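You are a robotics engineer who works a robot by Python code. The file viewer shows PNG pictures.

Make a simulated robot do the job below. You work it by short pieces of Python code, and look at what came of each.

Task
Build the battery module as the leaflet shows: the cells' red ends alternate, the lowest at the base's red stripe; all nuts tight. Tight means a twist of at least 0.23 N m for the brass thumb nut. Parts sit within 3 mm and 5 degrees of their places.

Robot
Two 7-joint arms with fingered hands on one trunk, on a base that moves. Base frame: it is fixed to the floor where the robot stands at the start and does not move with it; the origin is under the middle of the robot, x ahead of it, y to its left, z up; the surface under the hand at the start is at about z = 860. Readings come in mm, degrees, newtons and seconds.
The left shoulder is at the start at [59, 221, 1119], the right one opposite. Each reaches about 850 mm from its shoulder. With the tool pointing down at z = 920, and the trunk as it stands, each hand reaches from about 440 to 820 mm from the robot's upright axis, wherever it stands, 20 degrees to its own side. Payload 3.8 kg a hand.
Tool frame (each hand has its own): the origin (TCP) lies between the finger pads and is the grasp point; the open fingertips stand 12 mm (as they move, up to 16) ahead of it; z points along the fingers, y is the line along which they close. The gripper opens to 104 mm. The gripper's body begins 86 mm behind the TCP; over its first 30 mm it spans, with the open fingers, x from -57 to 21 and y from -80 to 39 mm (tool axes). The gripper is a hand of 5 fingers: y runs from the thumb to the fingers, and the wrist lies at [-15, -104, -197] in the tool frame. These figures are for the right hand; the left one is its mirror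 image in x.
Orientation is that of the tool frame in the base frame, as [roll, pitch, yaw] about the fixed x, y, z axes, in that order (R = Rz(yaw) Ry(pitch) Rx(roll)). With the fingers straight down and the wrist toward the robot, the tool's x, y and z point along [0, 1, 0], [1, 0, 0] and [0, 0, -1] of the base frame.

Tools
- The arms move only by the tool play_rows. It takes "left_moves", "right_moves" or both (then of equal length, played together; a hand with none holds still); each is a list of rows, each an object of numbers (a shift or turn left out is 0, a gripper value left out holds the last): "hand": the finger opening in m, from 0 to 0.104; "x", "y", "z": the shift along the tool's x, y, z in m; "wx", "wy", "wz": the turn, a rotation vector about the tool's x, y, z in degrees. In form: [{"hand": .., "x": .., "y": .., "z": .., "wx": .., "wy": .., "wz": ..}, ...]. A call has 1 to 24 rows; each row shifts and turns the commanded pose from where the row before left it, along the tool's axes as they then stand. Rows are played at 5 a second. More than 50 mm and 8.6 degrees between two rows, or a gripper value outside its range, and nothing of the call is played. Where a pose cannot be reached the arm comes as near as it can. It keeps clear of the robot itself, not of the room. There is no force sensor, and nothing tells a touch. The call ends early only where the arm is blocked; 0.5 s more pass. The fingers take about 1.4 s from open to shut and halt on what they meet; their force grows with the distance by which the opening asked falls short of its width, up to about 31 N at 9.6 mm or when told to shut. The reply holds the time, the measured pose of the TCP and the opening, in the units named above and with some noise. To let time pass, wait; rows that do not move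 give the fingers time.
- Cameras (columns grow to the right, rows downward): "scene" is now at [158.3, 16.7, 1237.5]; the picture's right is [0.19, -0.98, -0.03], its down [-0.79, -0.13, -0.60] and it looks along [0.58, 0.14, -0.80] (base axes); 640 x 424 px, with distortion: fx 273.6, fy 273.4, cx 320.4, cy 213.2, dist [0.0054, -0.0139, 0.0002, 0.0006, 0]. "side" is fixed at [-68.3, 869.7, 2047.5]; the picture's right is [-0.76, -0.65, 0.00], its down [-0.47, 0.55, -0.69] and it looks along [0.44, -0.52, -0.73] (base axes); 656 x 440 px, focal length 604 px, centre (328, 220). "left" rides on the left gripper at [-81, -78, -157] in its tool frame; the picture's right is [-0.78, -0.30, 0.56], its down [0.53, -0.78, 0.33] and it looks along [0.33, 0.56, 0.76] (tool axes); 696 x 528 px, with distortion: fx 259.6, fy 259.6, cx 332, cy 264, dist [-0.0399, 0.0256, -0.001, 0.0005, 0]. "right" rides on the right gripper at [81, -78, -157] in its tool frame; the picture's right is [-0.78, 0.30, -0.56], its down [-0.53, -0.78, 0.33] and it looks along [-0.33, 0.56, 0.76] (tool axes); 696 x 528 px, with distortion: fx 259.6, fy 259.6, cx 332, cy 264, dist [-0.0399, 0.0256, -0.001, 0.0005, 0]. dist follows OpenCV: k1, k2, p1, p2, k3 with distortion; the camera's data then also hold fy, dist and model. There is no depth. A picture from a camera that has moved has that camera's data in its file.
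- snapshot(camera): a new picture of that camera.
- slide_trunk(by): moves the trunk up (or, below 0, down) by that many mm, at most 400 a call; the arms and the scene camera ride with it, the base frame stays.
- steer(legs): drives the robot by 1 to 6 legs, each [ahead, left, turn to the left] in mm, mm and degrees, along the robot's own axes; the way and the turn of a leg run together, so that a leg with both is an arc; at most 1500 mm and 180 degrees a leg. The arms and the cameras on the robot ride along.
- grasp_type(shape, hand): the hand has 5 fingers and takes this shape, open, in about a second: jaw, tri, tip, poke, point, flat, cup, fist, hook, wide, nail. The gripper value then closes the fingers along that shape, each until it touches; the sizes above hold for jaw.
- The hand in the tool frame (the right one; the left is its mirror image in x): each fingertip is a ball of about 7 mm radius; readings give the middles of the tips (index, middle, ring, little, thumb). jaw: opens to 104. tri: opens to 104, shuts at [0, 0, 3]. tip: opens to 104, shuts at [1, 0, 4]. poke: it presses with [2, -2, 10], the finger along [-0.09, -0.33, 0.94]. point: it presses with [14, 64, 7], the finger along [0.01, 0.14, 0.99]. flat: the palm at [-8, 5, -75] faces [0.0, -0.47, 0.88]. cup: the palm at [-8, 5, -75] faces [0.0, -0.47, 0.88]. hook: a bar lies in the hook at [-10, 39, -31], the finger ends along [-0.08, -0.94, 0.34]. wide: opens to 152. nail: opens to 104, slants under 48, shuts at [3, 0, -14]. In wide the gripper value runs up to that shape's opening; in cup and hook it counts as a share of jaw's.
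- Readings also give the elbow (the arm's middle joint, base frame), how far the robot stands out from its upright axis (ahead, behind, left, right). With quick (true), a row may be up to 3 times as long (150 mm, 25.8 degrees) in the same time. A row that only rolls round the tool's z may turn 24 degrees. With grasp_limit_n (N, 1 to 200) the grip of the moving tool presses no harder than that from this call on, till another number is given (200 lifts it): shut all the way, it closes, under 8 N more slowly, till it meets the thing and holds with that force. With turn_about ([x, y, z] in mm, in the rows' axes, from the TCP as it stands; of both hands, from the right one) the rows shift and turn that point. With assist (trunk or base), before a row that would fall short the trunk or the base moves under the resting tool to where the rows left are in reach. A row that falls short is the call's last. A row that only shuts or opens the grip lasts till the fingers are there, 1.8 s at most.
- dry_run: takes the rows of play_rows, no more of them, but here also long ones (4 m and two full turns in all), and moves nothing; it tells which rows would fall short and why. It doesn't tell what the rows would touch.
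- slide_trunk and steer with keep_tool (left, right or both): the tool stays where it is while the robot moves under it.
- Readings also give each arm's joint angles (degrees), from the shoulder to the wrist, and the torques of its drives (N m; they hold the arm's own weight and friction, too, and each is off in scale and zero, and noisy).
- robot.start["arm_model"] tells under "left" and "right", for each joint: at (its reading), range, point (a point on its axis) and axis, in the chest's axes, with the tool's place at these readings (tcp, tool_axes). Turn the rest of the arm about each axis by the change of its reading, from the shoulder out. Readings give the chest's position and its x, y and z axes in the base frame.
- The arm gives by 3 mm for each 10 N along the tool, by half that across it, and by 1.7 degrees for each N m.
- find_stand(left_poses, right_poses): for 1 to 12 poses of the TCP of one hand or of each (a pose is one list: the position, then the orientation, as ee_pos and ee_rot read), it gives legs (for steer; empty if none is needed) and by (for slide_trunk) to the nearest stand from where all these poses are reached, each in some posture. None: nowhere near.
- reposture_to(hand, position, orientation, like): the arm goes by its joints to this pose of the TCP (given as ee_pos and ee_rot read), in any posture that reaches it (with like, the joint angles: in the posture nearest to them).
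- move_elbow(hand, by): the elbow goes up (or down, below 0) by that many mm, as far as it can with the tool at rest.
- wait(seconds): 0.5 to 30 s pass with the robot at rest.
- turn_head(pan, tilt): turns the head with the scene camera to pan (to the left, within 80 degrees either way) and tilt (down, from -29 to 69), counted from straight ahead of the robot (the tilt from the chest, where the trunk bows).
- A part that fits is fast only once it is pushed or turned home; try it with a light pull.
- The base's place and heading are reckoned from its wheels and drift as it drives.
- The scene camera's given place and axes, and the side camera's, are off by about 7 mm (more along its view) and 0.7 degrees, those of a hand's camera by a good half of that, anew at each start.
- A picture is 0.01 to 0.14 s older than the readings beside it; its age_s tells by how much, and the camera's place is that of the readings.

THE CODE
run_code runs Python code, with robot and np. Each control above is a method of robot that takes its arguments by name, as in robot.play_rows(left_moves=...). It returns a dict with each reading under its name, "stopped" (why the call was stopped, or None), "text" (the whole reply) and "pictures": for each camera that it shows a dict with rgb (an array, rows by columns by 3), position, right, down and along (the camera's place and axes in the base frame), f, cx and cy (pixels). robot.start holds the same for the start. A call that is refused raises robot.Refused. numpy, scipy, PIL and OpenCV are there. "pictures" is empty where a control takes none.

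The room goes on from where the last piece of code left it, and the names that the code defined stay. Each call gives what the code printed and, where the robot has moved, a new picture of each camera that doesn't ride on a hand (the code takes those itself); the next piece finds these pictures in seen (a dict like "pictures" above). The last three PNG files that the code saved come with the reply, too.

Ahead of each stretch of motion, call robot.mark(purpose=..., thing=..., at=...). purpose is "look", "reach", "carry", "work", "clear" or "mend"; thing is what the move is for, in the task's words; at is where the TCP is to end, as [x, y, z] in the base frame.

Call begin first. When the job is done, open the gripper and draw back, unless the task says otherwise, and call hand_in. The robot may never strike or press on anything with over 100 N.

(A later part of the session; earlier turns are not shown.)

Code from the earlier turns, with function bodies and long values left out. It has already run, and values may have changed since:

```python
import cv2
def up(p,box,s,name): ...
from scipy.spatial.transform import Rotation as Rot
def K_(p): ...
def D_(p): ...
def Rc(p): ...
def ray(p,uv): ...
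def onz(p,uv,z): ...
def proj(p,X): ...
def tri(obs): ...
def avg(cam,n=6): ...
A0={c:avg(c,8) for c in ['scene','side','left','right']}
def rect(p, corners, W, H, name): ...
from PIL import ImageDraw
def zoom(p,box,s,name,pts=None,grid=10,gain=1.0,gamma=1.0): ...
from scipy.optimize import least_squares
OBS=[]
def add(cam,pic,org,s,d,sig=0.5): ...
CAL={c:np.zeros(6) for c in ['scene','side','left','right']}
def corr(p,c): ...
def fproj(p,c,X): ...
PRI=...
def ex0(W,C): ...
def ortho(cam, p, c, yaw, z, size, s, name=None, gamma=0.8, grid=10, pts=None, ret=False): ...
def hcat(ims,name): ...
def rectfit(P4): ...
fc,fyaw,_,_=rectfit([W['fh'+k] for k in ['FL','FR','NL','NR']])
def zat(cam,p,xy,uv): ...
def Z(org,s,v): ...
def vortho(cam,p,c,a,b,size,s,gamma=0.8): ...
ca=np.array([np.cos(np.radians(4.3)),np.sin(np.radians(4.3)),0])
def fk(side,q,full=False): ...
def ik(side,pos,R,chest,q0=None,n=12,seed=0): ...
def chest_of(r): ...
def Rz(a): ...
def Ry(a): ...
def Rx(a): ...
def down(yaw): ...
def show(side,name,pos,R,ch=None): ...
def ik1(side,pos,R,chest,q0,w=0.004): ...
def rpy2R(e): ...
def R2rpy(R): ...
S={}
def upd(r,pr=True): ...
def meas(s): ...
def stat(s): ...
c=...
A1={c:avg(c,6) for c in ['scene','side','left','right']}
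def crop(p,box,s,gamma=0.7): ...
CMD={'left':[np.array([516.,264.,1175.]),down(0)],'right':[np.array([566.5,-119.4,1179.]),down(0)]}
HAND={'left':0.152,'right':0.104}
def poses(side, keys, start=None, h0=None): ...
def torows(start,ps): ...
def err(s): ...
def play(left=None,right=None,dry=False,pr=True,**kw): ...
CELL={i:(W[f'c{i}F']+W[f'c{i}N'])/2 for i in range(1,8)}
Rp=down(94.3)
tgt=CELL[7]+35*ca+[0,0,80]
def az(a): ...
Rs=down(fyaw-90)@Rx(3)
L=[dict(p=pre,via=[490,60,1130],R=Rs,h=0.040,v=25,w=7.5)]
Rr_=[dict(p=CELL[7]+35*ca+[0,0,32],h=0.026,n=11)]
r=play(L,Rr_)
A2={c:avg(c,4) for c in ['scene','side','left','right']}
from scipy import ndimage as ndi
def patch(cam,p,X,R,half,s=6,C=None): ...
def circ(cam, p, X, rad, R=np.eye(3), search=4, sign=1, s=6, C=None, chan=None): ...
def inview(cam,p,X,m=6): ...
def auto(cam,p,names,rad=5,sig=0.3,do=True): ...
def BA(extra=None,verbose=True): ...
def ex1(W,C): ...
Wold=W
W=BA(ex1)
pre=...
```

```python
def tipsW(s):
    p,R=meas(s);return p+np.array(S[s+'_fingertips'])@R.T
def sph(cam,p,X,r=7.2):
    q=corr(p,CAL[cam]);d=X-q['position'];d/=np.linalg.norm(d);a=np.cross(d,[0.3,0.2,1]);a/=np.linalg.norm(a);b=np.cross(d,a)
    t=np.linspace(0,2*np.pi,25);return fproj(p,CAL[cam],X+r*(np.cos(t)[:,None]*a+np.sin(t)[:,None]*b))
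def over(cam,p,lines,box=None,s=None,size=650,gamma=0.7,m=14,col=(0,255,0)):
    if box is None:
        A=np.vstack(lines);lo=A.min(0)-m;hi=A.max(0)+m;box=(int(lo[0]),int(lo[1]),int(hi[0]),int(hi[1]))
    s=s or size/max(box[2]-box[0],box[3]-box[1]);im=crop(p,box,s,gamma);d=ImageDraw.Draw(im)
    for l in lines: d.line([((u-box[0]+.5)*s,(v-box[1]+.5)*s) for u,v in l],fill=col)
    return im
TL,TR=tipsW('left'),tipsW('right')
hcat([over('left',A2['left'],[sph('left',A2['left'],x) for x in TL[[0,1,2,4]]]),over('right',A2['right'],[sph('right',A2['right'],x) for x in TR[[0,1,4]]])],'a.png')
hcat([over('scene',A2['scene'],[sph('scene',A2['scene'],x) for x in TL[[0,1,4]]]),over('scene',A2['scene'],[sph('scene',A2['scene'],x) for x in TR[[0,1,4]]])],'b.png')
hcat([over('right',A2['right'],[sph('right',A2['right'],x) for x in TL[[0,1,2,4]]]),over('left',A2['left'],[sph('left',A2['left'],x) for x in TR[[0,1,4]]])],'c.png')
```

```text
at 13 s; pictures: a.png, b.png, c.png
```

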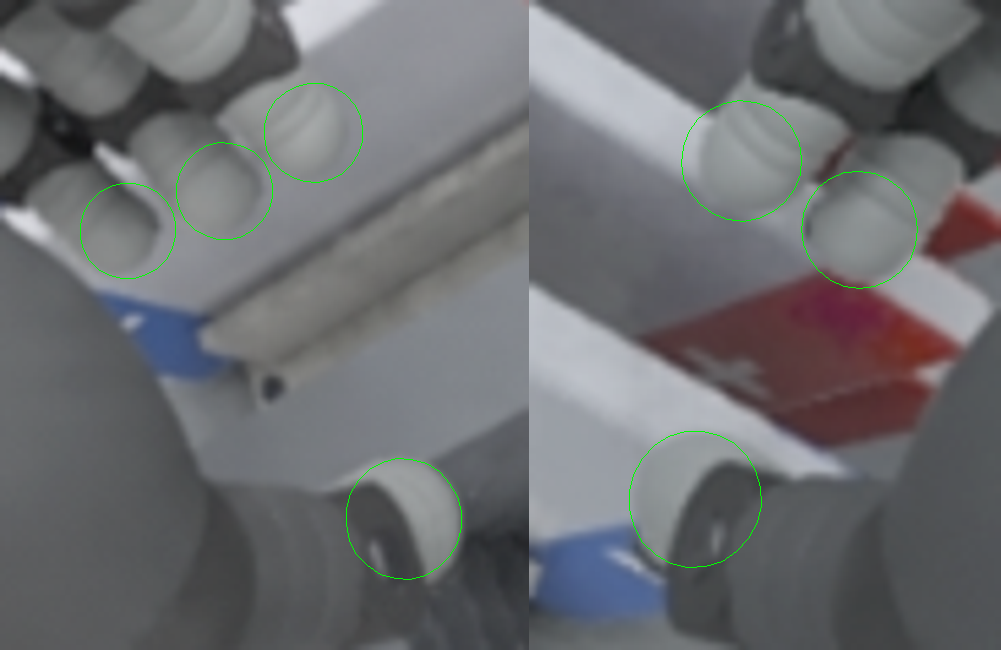

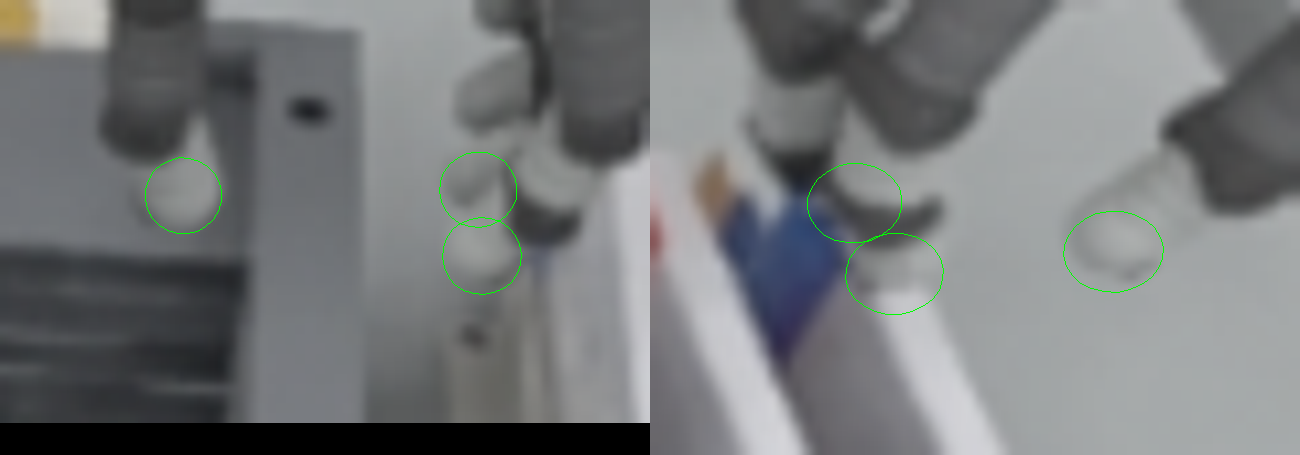

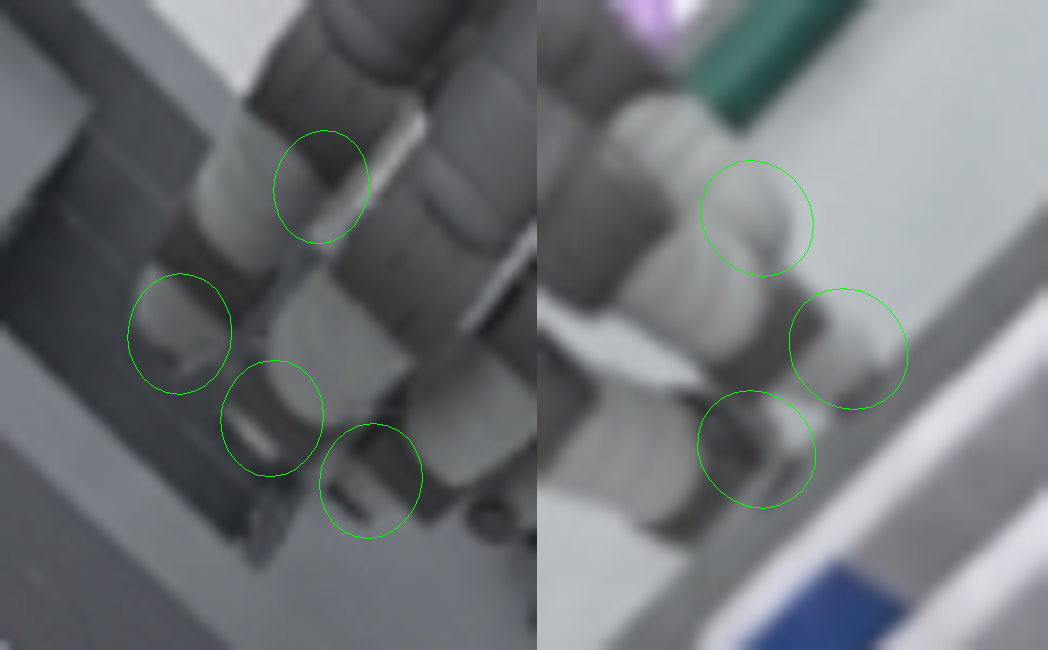

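```python
p,R=meas('right')
hcat([vortho('right',A2['right'],p+R@[9,0,-25],R[:,1],-R[:,2],(130,100),5.2),vortho('scene',A2['scene'],p+R@[9,0,-25],R[:,1],-R[:,2],(130,100),5.2)],'a.png')
hcat([vortho('right',A2['right'],p+R@[0,0,-25],R[:,1],-R[:,2],(130,100),5.2),vortho('scene',A2['scene'],p+R@[0,0,-25],R[:,1],-R[:,2],(130,100),5.2)],'b.png')
p,R=meas('left')
hcat([vortho('left',A2['left'],p+R@[-6,0,-25],R[:,1],-R[:,2],(130,100),5.2),vortho('scene',A2['scene'],p+R@[-6,0,-25],R[:,1],-R[:,2],(130,100),5.2)],'c.png')
```

```text
at 13 s; pictures: a.png, b.png, c.png
```

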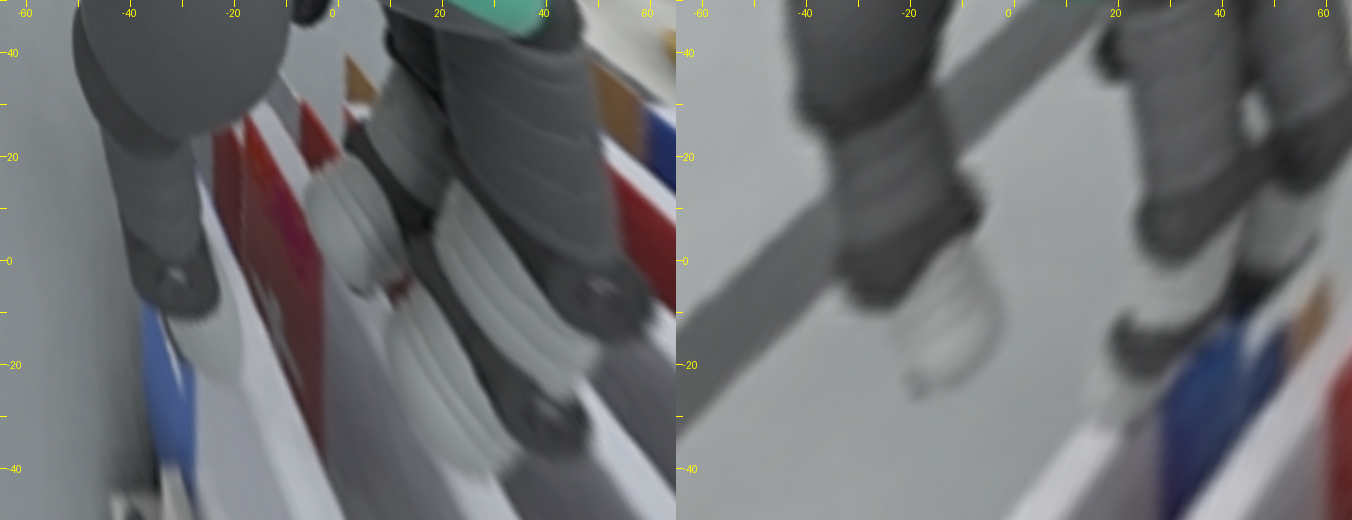

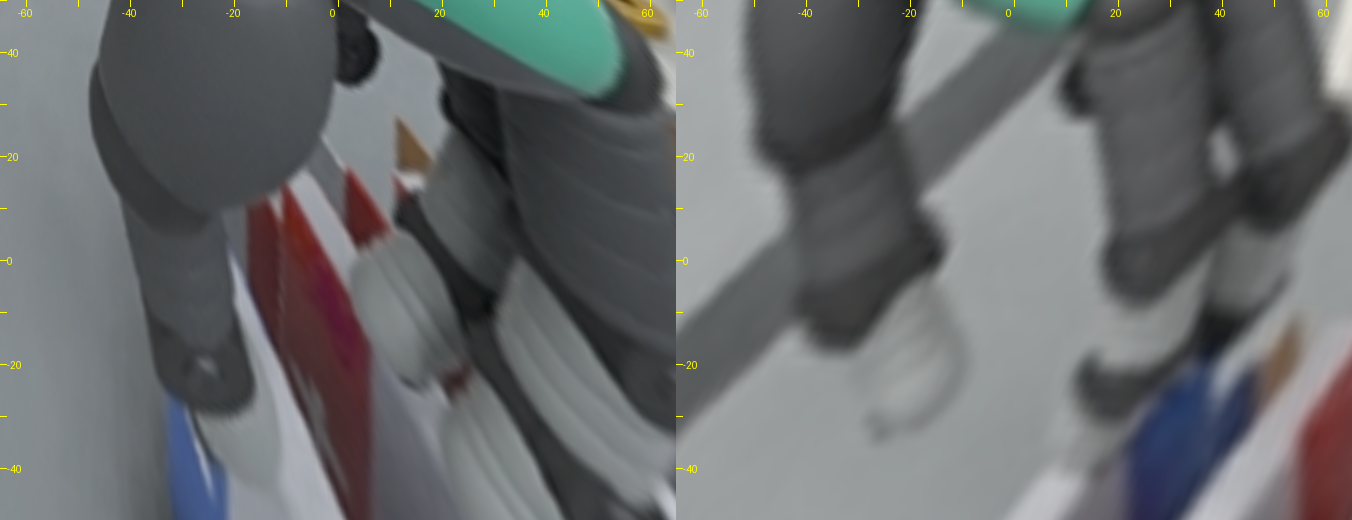

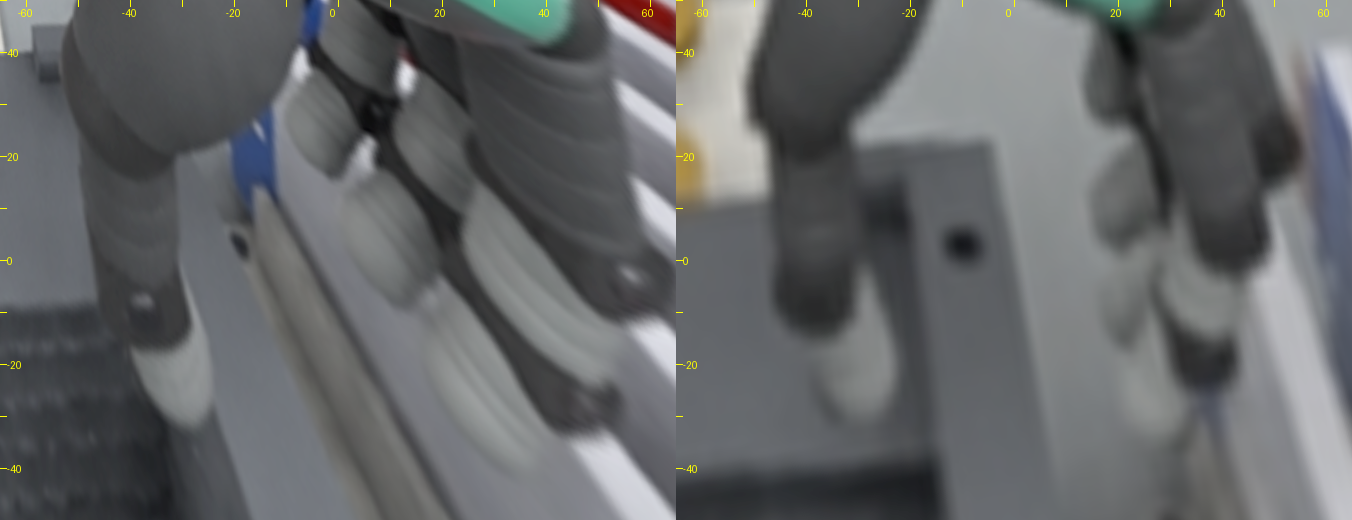

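```python
DZ=-1.3  # fingertips say the camera fit reads this much high
fc,fyaw,_,_=rectfit([W['fh'+k] for k in ['FL','FR','NL','NR']])
g=fc+62*az(fyaw-90);g[2]=959
Rs=down(fyaw-90)@Rx(3)
robot.mark(purpose='reach',thing='frame',at=g.round().tolist())
play([dict(p=g+[0,0,8],R=Rs,h=0.036,n=2),dict(p=g,n=1)])
play([dict(h=0.0,n=1)]);stat('left')
B0=avg('left',3)
robot.mark(purpose='carry',thing='frame',at=(g+[0,0,35]).round().tolist())
play([dict(p=g+[0,0,5],n=1),dict(p=g+[0,0,35],n=2)]);stat('left')
B1={c:avg(c,3) for c in ['left','scene','right']}
up(B0,(0,0,696,528),1.6,'a.png');up(B1['left'],(0,0,696,528),1.6,'b.png');hcat([crop(B1['scene'],(270,130,430,300),4),crop(B1['right'],(230,0,450,220),3)],'c.png')
```

```text
left t 14.1 n 3 at [473.7, 5.5, 957.9] err [-0.3  0.2 -1.1] [-0.01, 0.1, 0.07] w 36.1 q [54.1, 24.9, -52.2, 89.9, 74.6, -78.4, -37.3]
left t 15.6 n 1 at [473.8, 5.5, 957.0] err [-0.2  0.2 -2. ] [-0.11, 0.09, -0.13] w 13.3 q [54.1, 24.9, -52.2, 89.8, 74.7, -78.3, -37.6]
left [473.8, 5.5, 957.0] [-177.1, 0.1, 3.6] w 13.3 q [54.1, 24.9, -52.2, 89.8, 74.7, -78.3, -37.6] tq [15.35, 0.44, 6.0, 5.86, 0.23, 0.44, -0.05] tips [[0.0, 15.5, 4.0], [11.8, 14.0, 3.3], [26.6, 12.0, 0.3], [43.0, 11.4, -12.1], [-1.4, -15.2, 3.6]]
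left t 16.8 n 3 at [472.7, 4.9, 992.8] err [-1.3 -0.4 -1.2] [-0.19, -0.11, 0.07] w 11.8 q [56.9, 24.7, -50.7, 91.2, 76.1, -81.6, -35.1]
left [472.7, 4.9, 992.8] [-177.2, -0.1, 3.8] w 11.8 q [56.9, 24.7, -50.7, 91.2, 76.1, -81.6, -35.1] tq [16.78, 0.39, 6.27, 5.86, 0.27, 0.53, -0.07] tips [[-2.3, 16.5, 4.0], [12.1, 14.0, 2.6], [27.1, 10.9, -0.7], [43.0, 11.4, -12.1], [-1.4, -15.2, 3.6]]
at 17 s; pictures: scene, side, a.png, b.png, c.png
```

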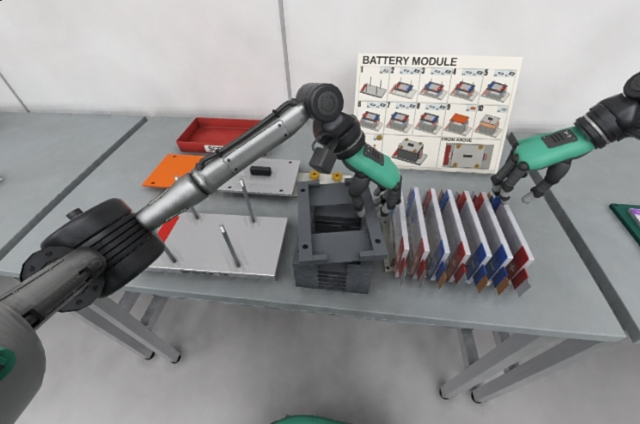

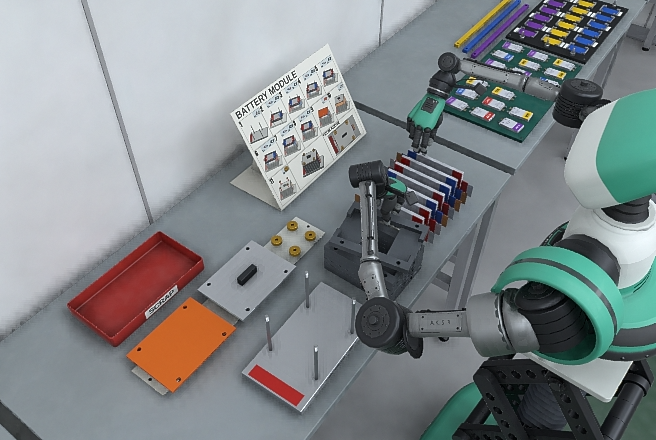

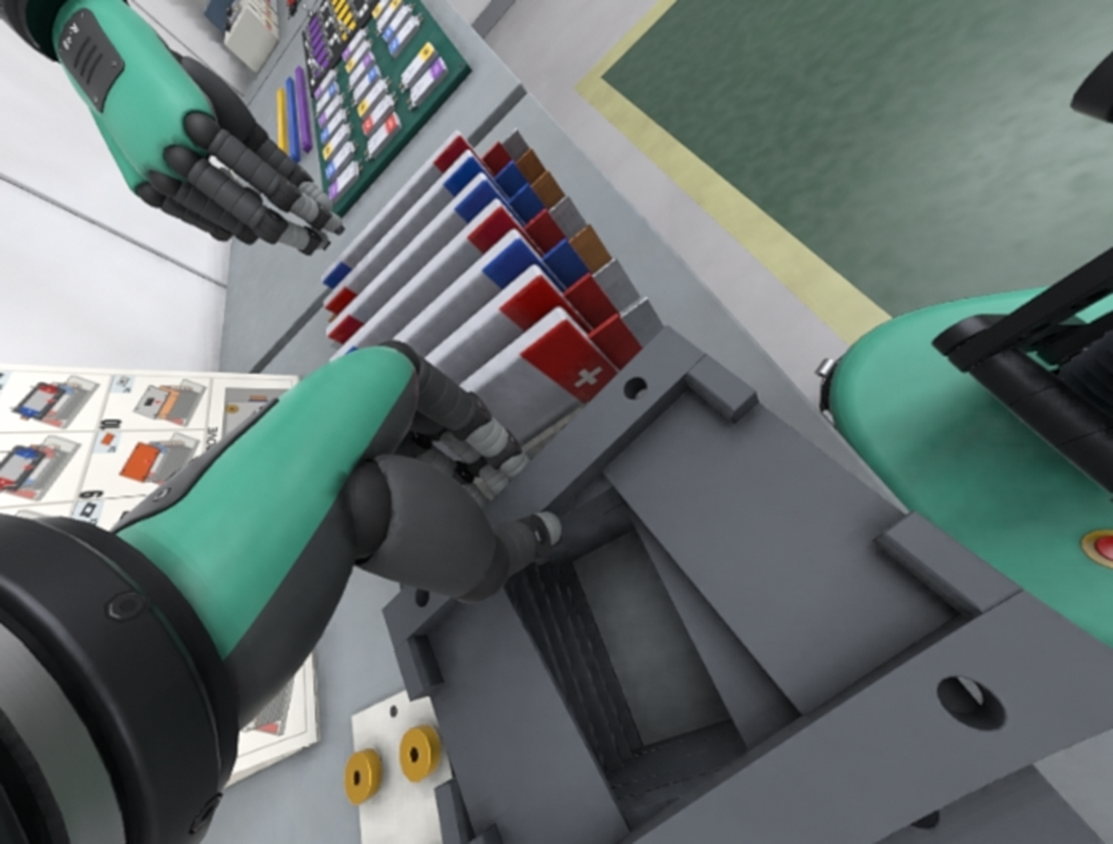

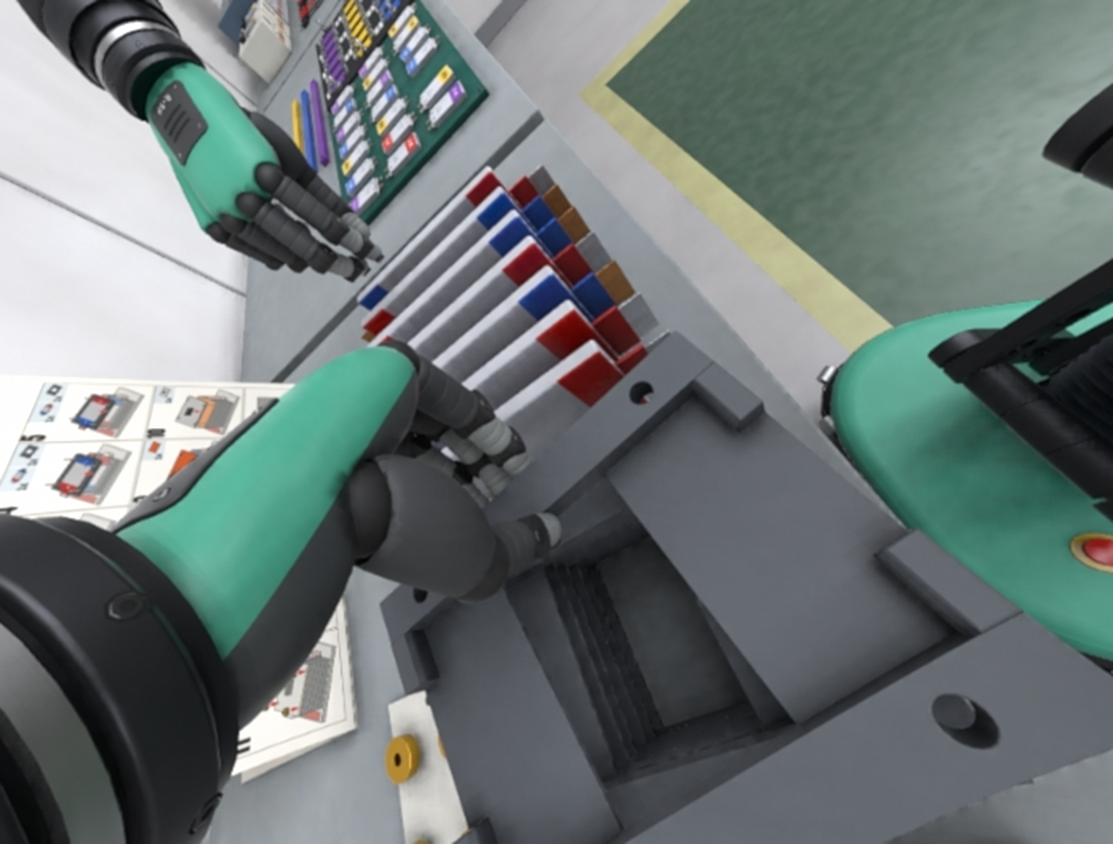

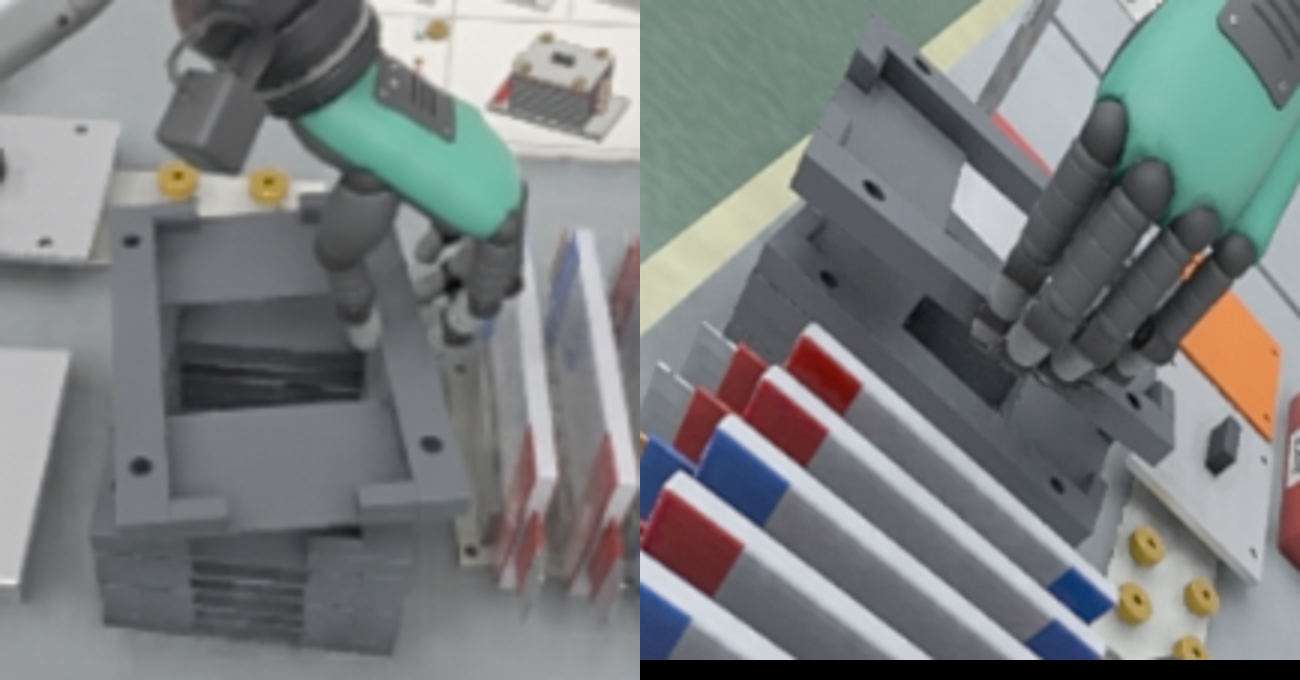

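```python
from matplotlib.path import Path as MPath
def seg(a,b,step=4):
    a=np.array(a,float);b=np.array(b,float);n=max(2,int(np.linalg.norm(b-a)/step));t=(np.arange(n)+.5)/n
    return a+(b-a)*t[:,None],np.tile((b-a)/np.linalg.norm(b-a),(n,1))
def ring(c,r,n=24):
    t=np.arange(n)*2*np.pi/n;return np.array(c,float)+r*np.c_[np.cos(t),np.sin(t),0*t],np.c_[-np.sin(t),np.cos(t),0*t]
def model(parts): return np.vstack([p[0] for p in parts]),np.vstack([p[1] for p in parts])
MASKL=MPath(np.array([(-9,500),(115,510),(260,390),(330,342),(400,332),(495,390),(540,460),(505,503),(568,505),(568,553),(490,610),(430,590),(368,582),(308,665),(252,735),(232,860),(-9,860)])/1.6)
def measure_edges(cam,p,C,X,T,rng,mask=None,thr=3.0):
    uv=fproj(p,C,X);t=fproj(p,C,X+0.3*T)-uv;t/=np.linalg.norm(t,axis=1,keepdims=True)+1e-9;nrm=np.c_[-t[:,1],t[:,0]]
    h,w=p['rgb'].shape[:2];ok=(uv[:,0]>rng+2)&(uv[:,0]<w-rng-3)&(uv[:,1]>rng+2)&(uv[:,1]<h-rng-3)&((X-p['position'])@p['along']>20)
    if mask is not None: ok&=~mask.contains_points(uv)
    if 'fl' not in p: p['fl']=cv2.GaussianBlur(p['rgb'].astype(np.float32),(0,0),0.5)
    ks=np.arange(-rng-1,rng+1.01,0.25);Q=(uv[:,None]+ks[None,:,None]*nrm[:,None]).astype(np.float32)
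    pr=cv2.remap(p['fl'],Q[...,0],Q[...,1],cv2.INTER_CUBIC)
    g=np.linalg.norm(pr[:,4:]-pr[:,:-4],axis=2)/np.sqrt(3);kk=ks[2:-2]
    pk=np.zeros_like(g,bool);pk[:,1:-1]=(g[:,1:-1]>=g[:,:-2])&(g[:,1:-1]>g[:,2:])
    sc=np.where(pk&(g>thr),np.sqrt(g)*np.exp(-0.5*(kk/(0.7*rng))**2),0);i=np.clip(sc.argmax(1),1,g.shape[1]-2);ar=np.arange(len(i))
    ok&=sc.max(1)>0
    den=g[ar,i-1]-2*g[ar,i]+g[ar,i+1];off=kk[i]+0.25*np.clip(0.5*(g[ar,i-1]-g[ar,i+1])/np.where(np.abs(den)<1e-6,-1e-6,den),-1,1)
    return ok,uv+off[:,None]*nrm,nrm
def fitpose(views,M,c,R,rngs=(5,3,2,1.5,1.5),prior=None,dof=None,pr=True):
    # views: (cam,pic,mask,weight[,model]); M=(points,tangents) in the thing's frame
    c=np.array(c,float);c0,R0_=c.copy(),R.copy();dof=np.ones(6) if dof is None else np.array(dof)
    for rng in rngs:
        D=[]
        for v in views:
            cam,p,mask,wt=v[:4];Mv=v[4] if len(v)>4 else M;C=p.get('C',CAL[cam])
            ok,uv,nr=measure_edges(cam,p,C,c+Mv[0]@R.T,Mv[1]@R.T,rng,mask);D.append((p,C,Mv[0][ok],uv[ok],nr[ok],wt))
        def f(x):
            y=x*dof;R2=Rot.from_rotvec(np.radians(y[3:])).as_matrix()@R;c2=c+y[:3]
            r=[wt*((fproj(p,C,c2+X@R2.T)-uv)*nr).sum(1) for p,C,X,uv,nr,wt in D]+[1e-3*x]
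            if prior: r.append(prior(c2,R2))
            return np.concatenate(r)
        s=least_squares(f,np.zeros(6),loss='cauchy',f_scale=max(0.3,rng/5));y=s.x*dof
        c=c+y[:3];R=Rot.from_rotvec(np.radians(y[3:])).as_matrix()@R
    if pr: print('fit',[(len(X),float(np.median(np.abs(((fproj(p,C,c+X@R.T)-uv)*nr).sum(1))).round(2))) for p,C,X,uv,nr,wt in D],'c',c.round(2).tolist(),'rpy',R2rpy(R).round(2).tolist())
    return c,R
def draw(cam,p,M,c,R,box=None,size=700,gamma=0.7,m=14):
    uv=fproj(p,p.get('C',CAL[cam]),c+M[0]@R.T);h,w=p['rgb'].shape[:2]
    if box is None: box=(max(0,int(uv[:,0].min()-m)),max(0,int(uv[:,1].min()-m)),min(w,int(uv[:,0].max()+m)),min(h,int(uv[:,1].max()+m)))
    s=size/max(box[2]-box[0],box[3]-box[1]);im=crop(p,box,s,gamma);d=ImageDraw.Draw(im)
    for u,v in uv: x,y=(u-box[0]+.5)*s,(v-box[1]+.5)*s;d.rectangle([x-.5,y-.5,x+.5,y+.5],fill=(0,255,0))
    return im
def pnp(obs,c,R):
    def f(x):
        R2=Rot.from_rotvec(np.radians(x[3:])).as_matrix()@R
        return np.r_[np.concatenate([(fproj(p,p.get('C',CAL[cam]),c+x[:3]+R2@np.array(X,float))[0]-uv) for cam,p,X,uv in obs]),1e-3*x]
    s=least_squares(f,np.zeros(6));return c+s.x[:3],Rot.from_rotvec(np.radians(s.x[3:])).as_matrix()@R
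# frame: x along its length, y across, origin mid top face
HA,HB=69.9,61.8
def framemodel(L=97.4,B=72.7,b=50.9,l=87.3,nn=27):
    ps=[]
    for sx in(1,-1):
        for sy in(1,-1):
            ps+=[ring([sx*HA,sy*HB,0],5,28),seg([sx*L,sy*(B-2),0],[sx*L,sy*(nn+2),0],3),seg([sx*l,sy*(b-2),0],[sx*l,sy*(nn+2),0],3)]
    for sy in(1,-1): ps+=[seg([-L+2,sy*B,0],[L-2,sy*B,0]),seg([-l+2,sy*b,0],[l-2,sy*b,0])]
    return model(ps)
MF=framemodel()
c,R=fitpose([('left',A2['left'],MASKL,1)],MF,fc,Rz(fyaw))
im1=draw('left',A2['left'],MF,c,R)
c,R=pnp([('left',B1['left'],[-HA,-HB,0],np.array([641,393])/1.6-.2),('left',B1['left'],[-HA,HB,0],np.array([966,720])/1.6-.2),('left',B1['left'],[HA,-HB,0],np.array([420,594])/1.6-.2),
  ('scene',B1['scene'],[HA,HB,0],Z((270,130),4,(131,240))),('scene',B1['scene'],[-HA,HB,0],Z((270,130),4,(140,466))),('scene',B1['scene'],[-HA,-HB,0],Z((270,130),4,(431,443)))],fc+[0,0,35],Rz(fyaw))
print(c,R2rpy(R))
c,R=fitpose([('left',B1['left'],MASKL,1)],MF,c,R)
fitpose([('scene',B1['scene'],None,1)],MF,c,R,rngs=(2,1.5,1))
hcat([im1,draw('left',B1['left'],MF,c,R)],'a.png');cF,RF=c,R
```

```text
Traceback (most recent call last):
  File "code18", line 2, in <module>
    from matplotlib.path import Path as MPath
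ModuleNotFoundError: No module named 'matplotlib'
at 17 s; pictures: none, as the robot has not moved
```

```python
class MPath:
    def __init__(s,*polys):
        s.m=np.zeros((528,696),np.uint8)
        for P_ in polys: cv2.fillPoly(s.m,[np.round(P_).astype(np.int32)],1)
    def contains_points(s,uv):
        u=np.clip(np.nan_to_num(uv[:,0]),0,695).astype(int);v=np.clip(np.nan_to_num(uv[:,1]),0,527).astype(int);return s.m[v,u]>0
def seg(a,b,step=4):
    a=np.array(a,float);b=np.array(b,float);n=max(2,int(np.linalg.norm(b-a)/step));t=(np.arange(n)+.5)/n
    return a+(b-a)*t[:,None],np.tile((b-a)/np.linalg.norm(b-a),(n,1))
def ring(c,r,n=24):
    t=np.arange(n)*2*np.pi/n;return np.array(c,float)+r*np.c_[np.cos(t),np.sin(t),0*t],np.c_[-np.sin(t),np.cos(t),0*t]
def model(parts): return np.vstack([p[0] for p in parts]),np.vstack([p[1] for p in parts])
PL=np.array([(-9,500),(115,510),(260,390),(330,342),(400,332),(495,390),(540,460),(505,503),(568,505),(568,553),(490,610),(430,590),(368,582),(308,665),(252,735),(232,860),(-9,860)])/1.6
MASKL=MPath(PL)
def measure_edges(cam,p,C,X,T,rng,mask=None,thr=3.0):
    uv=fproj(p,C,X);t=fproj(p,C,X+0.3*T)-uv;t/=np.linalg.norm(t,axis=1,keepdims=True)+1e-9;nrm=np.c_[-t[:,1],t[:,0]]
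    h,w=p['rgb'].shape[:2];ok=(uv[:,0]>rng+2)&(uv[:,0]<w-rng-3)&(uv[:,1]>rng+2)&(uv[:,1]<h-rng-3)&((X-p['position'])@p['along']>20)
    if mask is not None: ok&=~mask.contains_points(uv)
    if 'fl' not in p: p['fl']=cv2.GaussianBlur(p['rgb'].astype(np.float32),(0,0),0.5)
    ks=np.arange(-rng-1,rng+1.01,0.25);Q=np.clip(uv[:,None]+ks[None,:,None]*nrm[:,None],-99,999).astype(np.float32)
    pr=cv2.remap(p['fl'],Q[...,0],Q[...,1],cv2.INTER_CUBIC)
    g=np.linalg.norm(pr[:,4:]-pr[:,:-4],axis=2)/np.sqrt(3);kk=ks[2:-2]
    pk=np.zeros_like(g,bool);pk[:,1:-1]=(g[:,1:-1]>=g[:,:-2])&(g[:,1:-1]>g[:,2:])
    sc=np.where(pk&(g>thr),np.sqrt(g)*np.exp(-0.5*(kk/(0.7*rng))**2),0);i=np.clip(sc.argmax(1),1,g.shape[1]-2);ar=np.arange(len(i))
    ok&=sc.max(1)>0
    den=g[ar,i-1]-2*g[ar,i]+g[ar,i+1];off=kk[i]+0.25*np.clip(0.5*(g[ar,i-1]-g[ar,i+1])/np.where(np.abs(den)<1e-6,-1e-6,den),-1,1)
    return ok,uv+off[:,None]*nrm,nrm
def fitpose(views,M,c,R,rngs=(5,3,2,1.5,1.5),prior=None,dof=None,pr=True):
    # views: (cam,pic,mask,weight[,model]); M=(points,tangents) in the thing's frame
    c=np.array(c,float);dof=np.ones(6) if dof is None else np.array(dof)
    for rng in rngs:
        D=[]
        for v in views:
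            cam,p,mask,wt=v[:4];Mv=v[4] if len(v)>4 else M;C=p.get('C',CAL[cam])
            ok,uv,nr=measure_edges(cam,p,C,c+Mv[0]@R.T,Mv[1]@R.T,rng,mask);D.append((p,C,Mv[0][ok],uv[ok],nr[ok],wt))
        def f(x):
            y=x*dof;R2=Rot.from_rotvec(np.radians(y[3:])).as_matrix()@R;c2=c+y[:3]
            r=[wt*((fproj(p,C,c2+X@R2.T)-uv)*nr).sum(1) for p,C,X,uv,nr,wt in D]+[1e-3*x]
            if prior: r.append(prior(c2,R2))
            return np.concatenate(r)
        s=least_squares(f,np.zeros(6),loss='cauchy',f_scale=max(0.3,rng/5));y=s.x*dof
        c=c+y[:3];R=Rot.from_rotvec(np.radians(y[3:])).as_matrix()@R
    global FITQ
    FITQ=[(len(X),float(np.median(np.abs(((fproj(p,C,c+X@R.T)-uv)*nr).sum(1))).round(2))) for p,C,X,uv,nr,wt in D]
    if pr: print('fit',FITQ,'c',c.round(2).tolist(),'rpy',R2rpy(R).round(2).tolist())
    return c,R
def draw(cam,p,M,c,R,box=None,size=700,gamma=0.7,m=14):
    uv=fproj(p,p.get('C',CAL[cam]),c+M[0]@R.T);h,w=p['rgb'].shape[:2]
    if box is None: box=(max(0,int(uv[:,0].min()-m)),max(0,int(uv[:,1].min()-m)),min(w,int(uv[:,0].max()+m)),min(h,int(uv[:,1].max()+m)))
    s=size/max(box[2]-box[0],box[3]-box[1]);im=crop(p,box,s,gamma);d=ImageDraw.Draw(im)
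    for u,v in np.clip(uv,-999,1999): x,y=(u-box[0]+.5)*s,(v-box[1]+.5)*s;d.rectangle([x-.5,y-.5,x+.5,y+.5],fill=(0,255,0))
    return im
def pnp(obs,c,R):
    def f(x):
        R2=Rot.from_rotvec(np.radians(x[3:])).as_matrix()@R
        return np.r_[np.concatenate([(fproj(p,p.get('C',CAL[cam]),c+x[:3]+R2@np.array(X,float))[0]-uv) for cam,p,X,uv in obs]),1e-3*x]
    s=least_squares(f,np.zeros(6));return c+s.x[:3],Rot.from_rotvec(np.radians(s.x[3:])).as_matrix()@R
HA,HB=69.9,61.8
def framemodel(L=97.4,B=72.7,b=50.9,l=87.3,nn=27):
    ps=[]
    for sx in(1,-1):
        for sy in(1,-1):
            ps+=[ring([sx*HA,sy*HB,0],5,28),seg([sx*L,sy*(B-2),0],[sx*L,sy*(nn+2),0],3),seg([sx*l,sy*(b-2),0],[sx*l,sy*(nn+2),0],3)]
    for sy in(1,-1): ps+=[seg([-L+2,sy*B,0],[L-2,sy*B,0]),seg([-l+2,sy*b,0],[l-2,sy*b,0])]
    return model(ps)
MF=framemodel()
c,R=fitpose([('left',A2['left'],MASKL,1)],MF,fc,Rz(fyaw))
im1=draw('left',A2['left'],MF,c,R)
c,R=pnp([('left',B1['left'],[-HA,-HB,0],np.array([641,393])/1.6-.2),('left',B1['left'],[-HA,HB,0],np.array([966,720])/1.6-.2),('left',B1['left'],[HA,-HB,0],np.array([420,594])/1.6-.2),
  ('scene',B1['scene'],[HA,HB,0],Z((270,130),4,(131,240))),('scene',B1['scene'],[-HA,HB,0],Z((270,130),4,(140,466))),('scene',B1['scene'],[-HA,-HB,0],Z((270,130),4,(431,443)))],fc+[0,0,35],Rz(fyaw))
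print(c,R2rpy(R))
c,R=fitpose([('left',B1['left'],MASKL,1)],MF,c,R)
fitpose([('scene',B1['scene'],None,1)],MF,c,R,rngs=(2,1.5,1))
hcat([im1,draw('left',B1['left'],MF,c,R)],'a.png');cF,RF=c,R
```

```text
fit [(241, 0.17)] c [470.07, 67.31, 964.45] rpy [-0.1, -0.08, 3.7]
[459.8  66.1 997.5] [ 0.  -1.  15.3]
fit [(206, 0.22)] c [459.82, 65.93, 996.91] rpy [-0.66, -0.9, 14.95]
fit [(330, 0.16)] c [458.91, 65.48, 998.85] rpy [-0.8, -0.91, 15.08]
at 17 s; pictures: a.png
```

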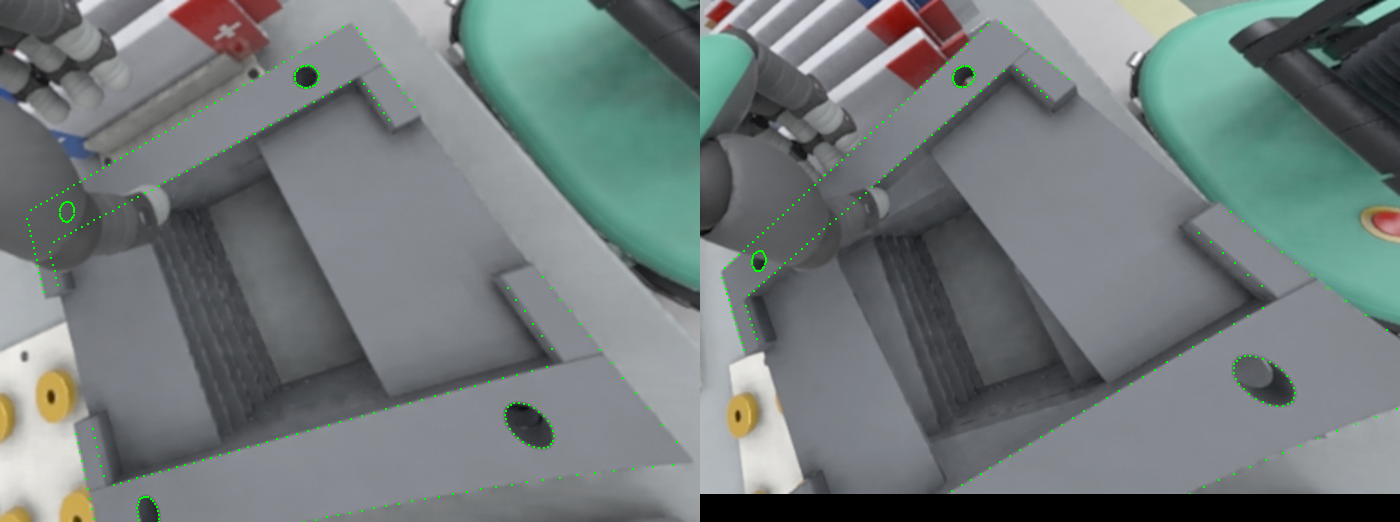

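```python
def segn(a,b,n):
    a=np.array(a,float);b=np.array(b,float);t=(np.arange(n)+.5)/n
    return a+(b-a)*t[:,None],np.tile((b-a)/np.linalg.norm(b-a),(n,1))
def place(M,c,R): return np.array(c)+M[0]@R.T,M[1]@R.T
def rectm(x0,x1,y0,y1,nx,ny,z=0): return model([segn([x0+2,y0,z],[x1-2,y0,z],nx),segn([x0+2,y1,z],[x1-2,y1,z],nx),segn([x0,y0+2,z],[x0,y1-2,z],ny),segn([x1,y0+2,z],[x1,y1-2,z],ny)])
bc,byaw,_,_=rectfit([W['rf'+k] for k in ['FL','FR','NL','NR']])
Rb_=Rz(byaw+90)
print([ (Rb_.T@(W[k]-bc)).round(1).tolist() for k in ['sFL','sFR','sNL','sNR','bFL','bNR']])
MAP=dict(bx=bc[0],by=bc[1],bz=bc[2],byaw=byaw,L=148.4,B=78.3,s0=116.,s1=144.3,sb=64.5,rr=3.9,ra=69.7,rb=61.7,rh=129.5,
  tx=667.6,ty=307.2,tz=893.,tyaw=4.36,ox=651.5,oy=525.8,oz=889.9,oyaw=4.2,PL=97.4,PB=72.7,OL=97.4,OB=72.7)
def rodsxy(m): return [np.array([m['bx'],m['by'],m['bz']])+Rz(m['byaw']+90)@[sx*m['ra'],sy*m['rb'],0] for sx in(1,-1) for sy in(1,-1)]
def static(m,o,z0=8,plates='to',z1=None):
    c=np.array([m['bx'],m['by'],m['bz']]);R=Rz(m['byaw']+90)
    ps=[place(rectm(-m['L'],m['L'],-m['B'],m['B'],50,30),c,R),place(rectm(m['s0'],m['s1'],-m['sb'],m['sb'],6,22),c,R)]
    for q in rodsxy(m):
        d=(q-o)[:2];d/=np.linalg.norm(d);nn=np.array([-d[1],d[0],0])
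        for sg in(1,-1): ps.append(segn(q+sg*m['rr']*nn+[0,0,z0],q+sg*m['rr']*nn+[0,0,z1 or 122],20))
    for k,l,b in[('t','PL','PB'),('o','OL','OB')]:
        if k in plates:
            M=model([rectm(-m[l],m[l],-m[b],m[b],24,18)]+[ring([sx*HA,sy*HB,0],5,10) for sx in(1,-1) for sy in(1,-1)])
            ps.append(place(M,[m[k+'x'],m[k+'y'],m[k+'z']],Rz(m[k+'yaw']+90)))
    return model(ps)
PW=np.array([(-9,310),(75,315),(165,243),(230,198),(275,192),(308,212),(275,250),(250,285),(310,345),(365,400),(380,480),(345,485),(300,420),(225,360),(160,450),(150,540),(-9,540)])
MASKW=MPath(PW,np.array([(-9,310),(75,315),(165,243),(245,205),(330,235),(320,265),(270,265),(260,290),(310,330),(365,365),(378,400),(368,420),(320,410),(225,365),(160,450),(150,540),(-9,540)]))
def mapfit(views,free,rngs=(2.5,1.5,1.2)):
    E=np.zeros((len(views),6))
    for rng in rngs:
        D=[]
        for k,(cam,p,mask) in enumerate(views):
            X,T=static(MAP,p['position']);D.append(measure_edges(cam,p,CAL[cam]+E[k],X,T,rng,mask))
        def f(x):
            m=dict(MAP);m.update({n:MAP[n]+v for n,v in zip(free,x)});Ee=x[len(free):].reshape(-1,6);r=[x[:len(free)]/2*0.5]
            for k,(cam,p,mask) in enumerate(views):
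                ok,uv,nr=D[k];X,T=static(m,p['position']);r.append(0.6*((fproj(p,CAL[cam]+Ee[k],X[ok])-uv[ok])*nr[ok]).sum(1))
                r.append(0.4*Ee[k]/[.6,.6,.6,.08,.08,.08])
            return np.concatenate(r)
        s=least_squares(f,np.r_[np.zeros(len(free)),E.ravel()],loss='soft_l1',f_scale=0.2,max_nfev=15)
        MAP.update({n:MAP[n]+v for n,v in zip(free,s.x)});E=s.x[len(free):].reshape(-1,6)
    for k,(cam,p,mask) in enumerate(views): p['C']=CAL[cam]+E[k];print(cam,E[k].round(2).tolist())
    print({k:round(float(v),2) for k,v in MAP.items()})
mapfit([('left',A0['left'],MASKW),('left',A1['left'],MASKW),('scene',A0['scene'],None),('scene',A1['scene'],None)],[k for k in MAP if k!='rh'])
I3=np.eye(3)
hcat([draw('left',A1['left'],static(MAP,A1['left']['position']),np.zeros(3),I3,box=(280,200,580,528)),draw('scene',A0['scene'],static(MAP,A0['scene']['position']),np.zeros(3),I3)],'a.png')
```

```text
[[144.5, -64.1, 0.1], [116.3, -64.0, 0.0], [144.3, 64.5, 0.2], [116.0, 63.8, 0.1], [148.6, -77.9, -0.0], [-148.7, 78.2, -0.3]]
left [-0.18, 0.13, -0.88, -0.01, -0.0, 0.07]
left [-0.05, -0.02, -0.87, -0.02, -0.01, 0.08]
scene [-0.05, 0.11, 0.28, -0.1, -0.05, 0.02]
scene [0.3, -0.02, 0.84, -0.09, -0.05, 0.05]
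{'bx': 436.51, 'by': 333.72, 'bz': 881.01, 'byaw': 5.93, 'L': 148.1, 'B': 79.49, 's0': 118.48, 's1': 147.12, 'sb': 64.77, 'rr': 3.74, 'ra': 69.59, 'rb': 61.68, 'rh': 129.5, 'tx': 668.55, 'ty': 307.86, 'tz': 890.78, 'tyaw': 4.2, 'ox': 652.39, 'oy': 526.87, 'oz': 887.87, 'oyaw': 4.24, 'PL': 98.33, 'PB': 73.52, 'OL': 97.53, 'OB': 73.73}
at 17 s; pictures: a.png
```

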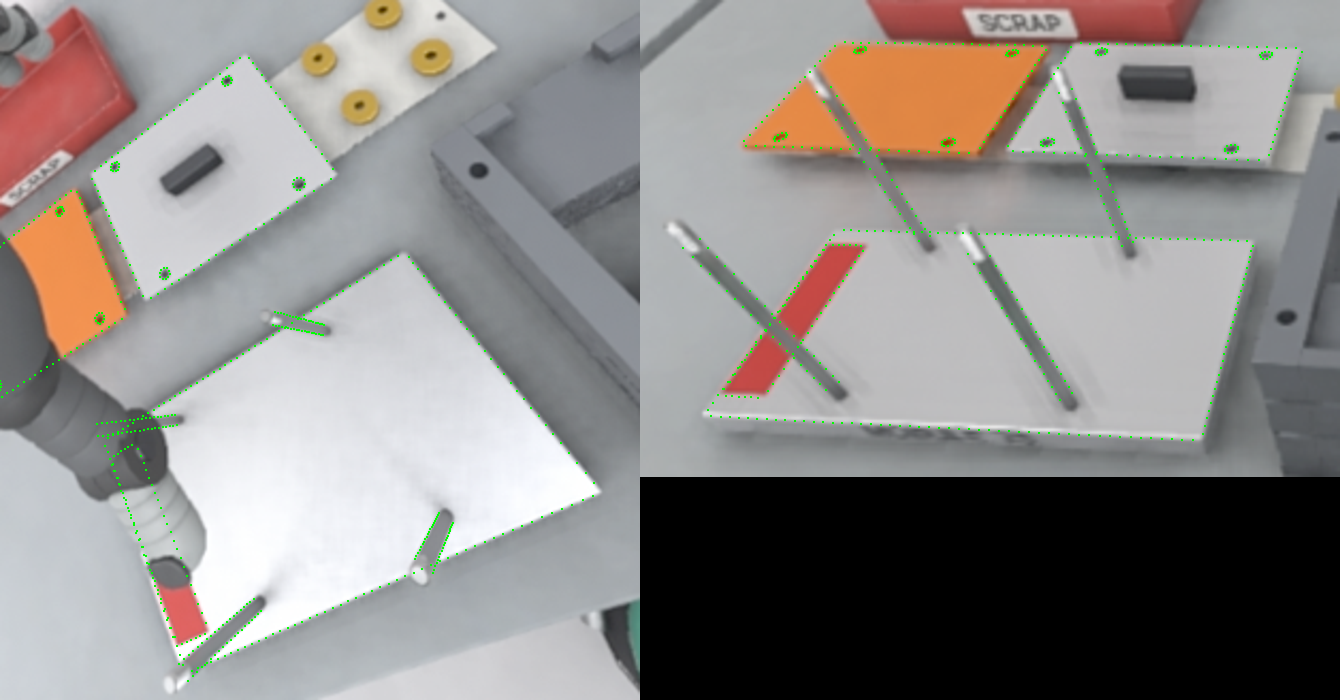

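```python
MAP.update(bz=883.4,tz=893.,oz=889.9)
mapfit([('left',A0['left'],MASKW),('left',A1['left'],MASKW),('scene',A0['scene'],None),('scene',A1['scene'],None)],[k for k in MAP if k not in('rh','bz','tz','oz')])
Ml=np.array([[-0.7764,-0.2950,0.5570],[0.5341,-0.7773,0.3326],[0.3347,0.5556,0.7611]]).T
U,_,Vt=np.linalg.svd(Ml);Ml=U@Vt
Mr=np.diag([-1,1,1])@Ml@np.diag([-1,1,1])
MOUNT={'left':(np.array([-81,-78,-156.5]),Ml),'right':(np.array([81,-78,-156.5]),Mr)}
def toolof(s,p):
    # tool pose that goes with a hand picture (with its own fitted pose error, if any)
    E=p.get('C',CAL[s])-CAL[s];q=corr(p,E);R=Rc(q)@MOUNT[s][1].T;return q['position']-R@MOUNT[s][0],R
def inhand(s,p,c,R):
    tp,tR=toolof(s,p);return tR.T@(c-tp),tR.T@R
def tool_for(ih,c,R):
    tR=R@ih[1].T;return np.array(c,float)-tR@ih[0],tR
ih=inhand('left',B1['left'],cF,RF);print(ih[0],toolof('left',B1['left'])[0],meas('left')[0])
BC=np.array([MAP['bx'],MAP['by'],MAP['bz']]);RB=Rz(MAP['byaw']+90);TOP=BC[2]+129.4
hp,hR=tool_for(ih,[BC[0],BC[1],TOP+14+12],RB);print(hp,R2rpy(hR))
p0=CMD['left'][0]
L=[dict(p=p0+[4,25,40],n=2),dict(p=hp,via=(p0+hp)/2+[10,0,70],R=hR,n=13)]
play(L,dry=True)
robot.mark(purpose='carry',thing='frame',at=hp.round().tolist())
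play(L);stat('left')
B2={c:avg(c,3) for c in ['left','scene']}
up(B2['left'],(0,0,696,528),1.8,'a.png');zoom(B2['scene'],(110,100,330,300),5,'b.png',gamma=0.8)
```

```text
left [-0.27, 0.16, -2.36, -0.0, -0.01, 0.07]
left [-0.09, -0.03, -2.37, -0.01, -0.02, 0.08]
scene [-0.04, -0.19, -0.05, -0.04, -0.08, 0.04]
scene [0.36, -0.12, 0.75, -0.04, -0.07, 0.07]
{'bx': 435.79, 'by': 332.8, 'bz': 883.4, 'byaw': 5.93, 'L': 147.6, 'B': 79.26, 's0': 118.14, 's1': 146.65, 'sb': 64.58, 'rr': 3.73, 'ra': 69.35, 'rb': 61.49, 'rh': 129.5, 'tx': 667.3, 'ty': 307.19, 'tz': 893.0, 'tyaw': 4.2, 'ox': 651.53, 'oy': 525.94, 'oz': 889.9, 'oyaw': 4.21, 'PL': 98.11, 'PB': 73.33, 'OL': 97.4, 'OB': 73.47}
[-10.7 -62.7  -1.5] [474.6   4.2 992.4] [472.7   4.9 992.8]
[ 499.   337.6 1033.6] [-176.8    1.1   84.7]
15 rows; every row is in reach
left fingertips at the last pose, as now bent (base frame): [[514.0, 335.0, 1029.0], [514.0, 349.0, 1030.0], [512.0, 364.0, 1033.0], [514.0, 380.0, 1044.0], [484.0, 338.0, 1031.0]]
left t 20.3 n 15 at [499.5, 337.9, 1034.7] err [0.5 0.3 1.1] [0.28, 0.09, 0.25] w 11.1 q [38.9, 70.2, -29.6, 109.1, 64.5, -71.3, 24.3]
left [499.5, 337.9, 1034.7] [-176.7, 0.8, 85.0] w 11.1 q [38.9, 70.2, -29.6, 109.1, 64.5, -71.3, 24.3] tq [12.39, 8.07, 7.58, 3.45, -0.58, 0.57, -0.08] tips [[-4.8, 13.9, 4.1], [10.6, 14.0, 3.0], [28.1, 11.8, -0.4], [43.0, 11.4, -12.1], [1.2, -16.8, 3.3]]
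at 20 s; pictures: scene, side, a.png, b.png
```

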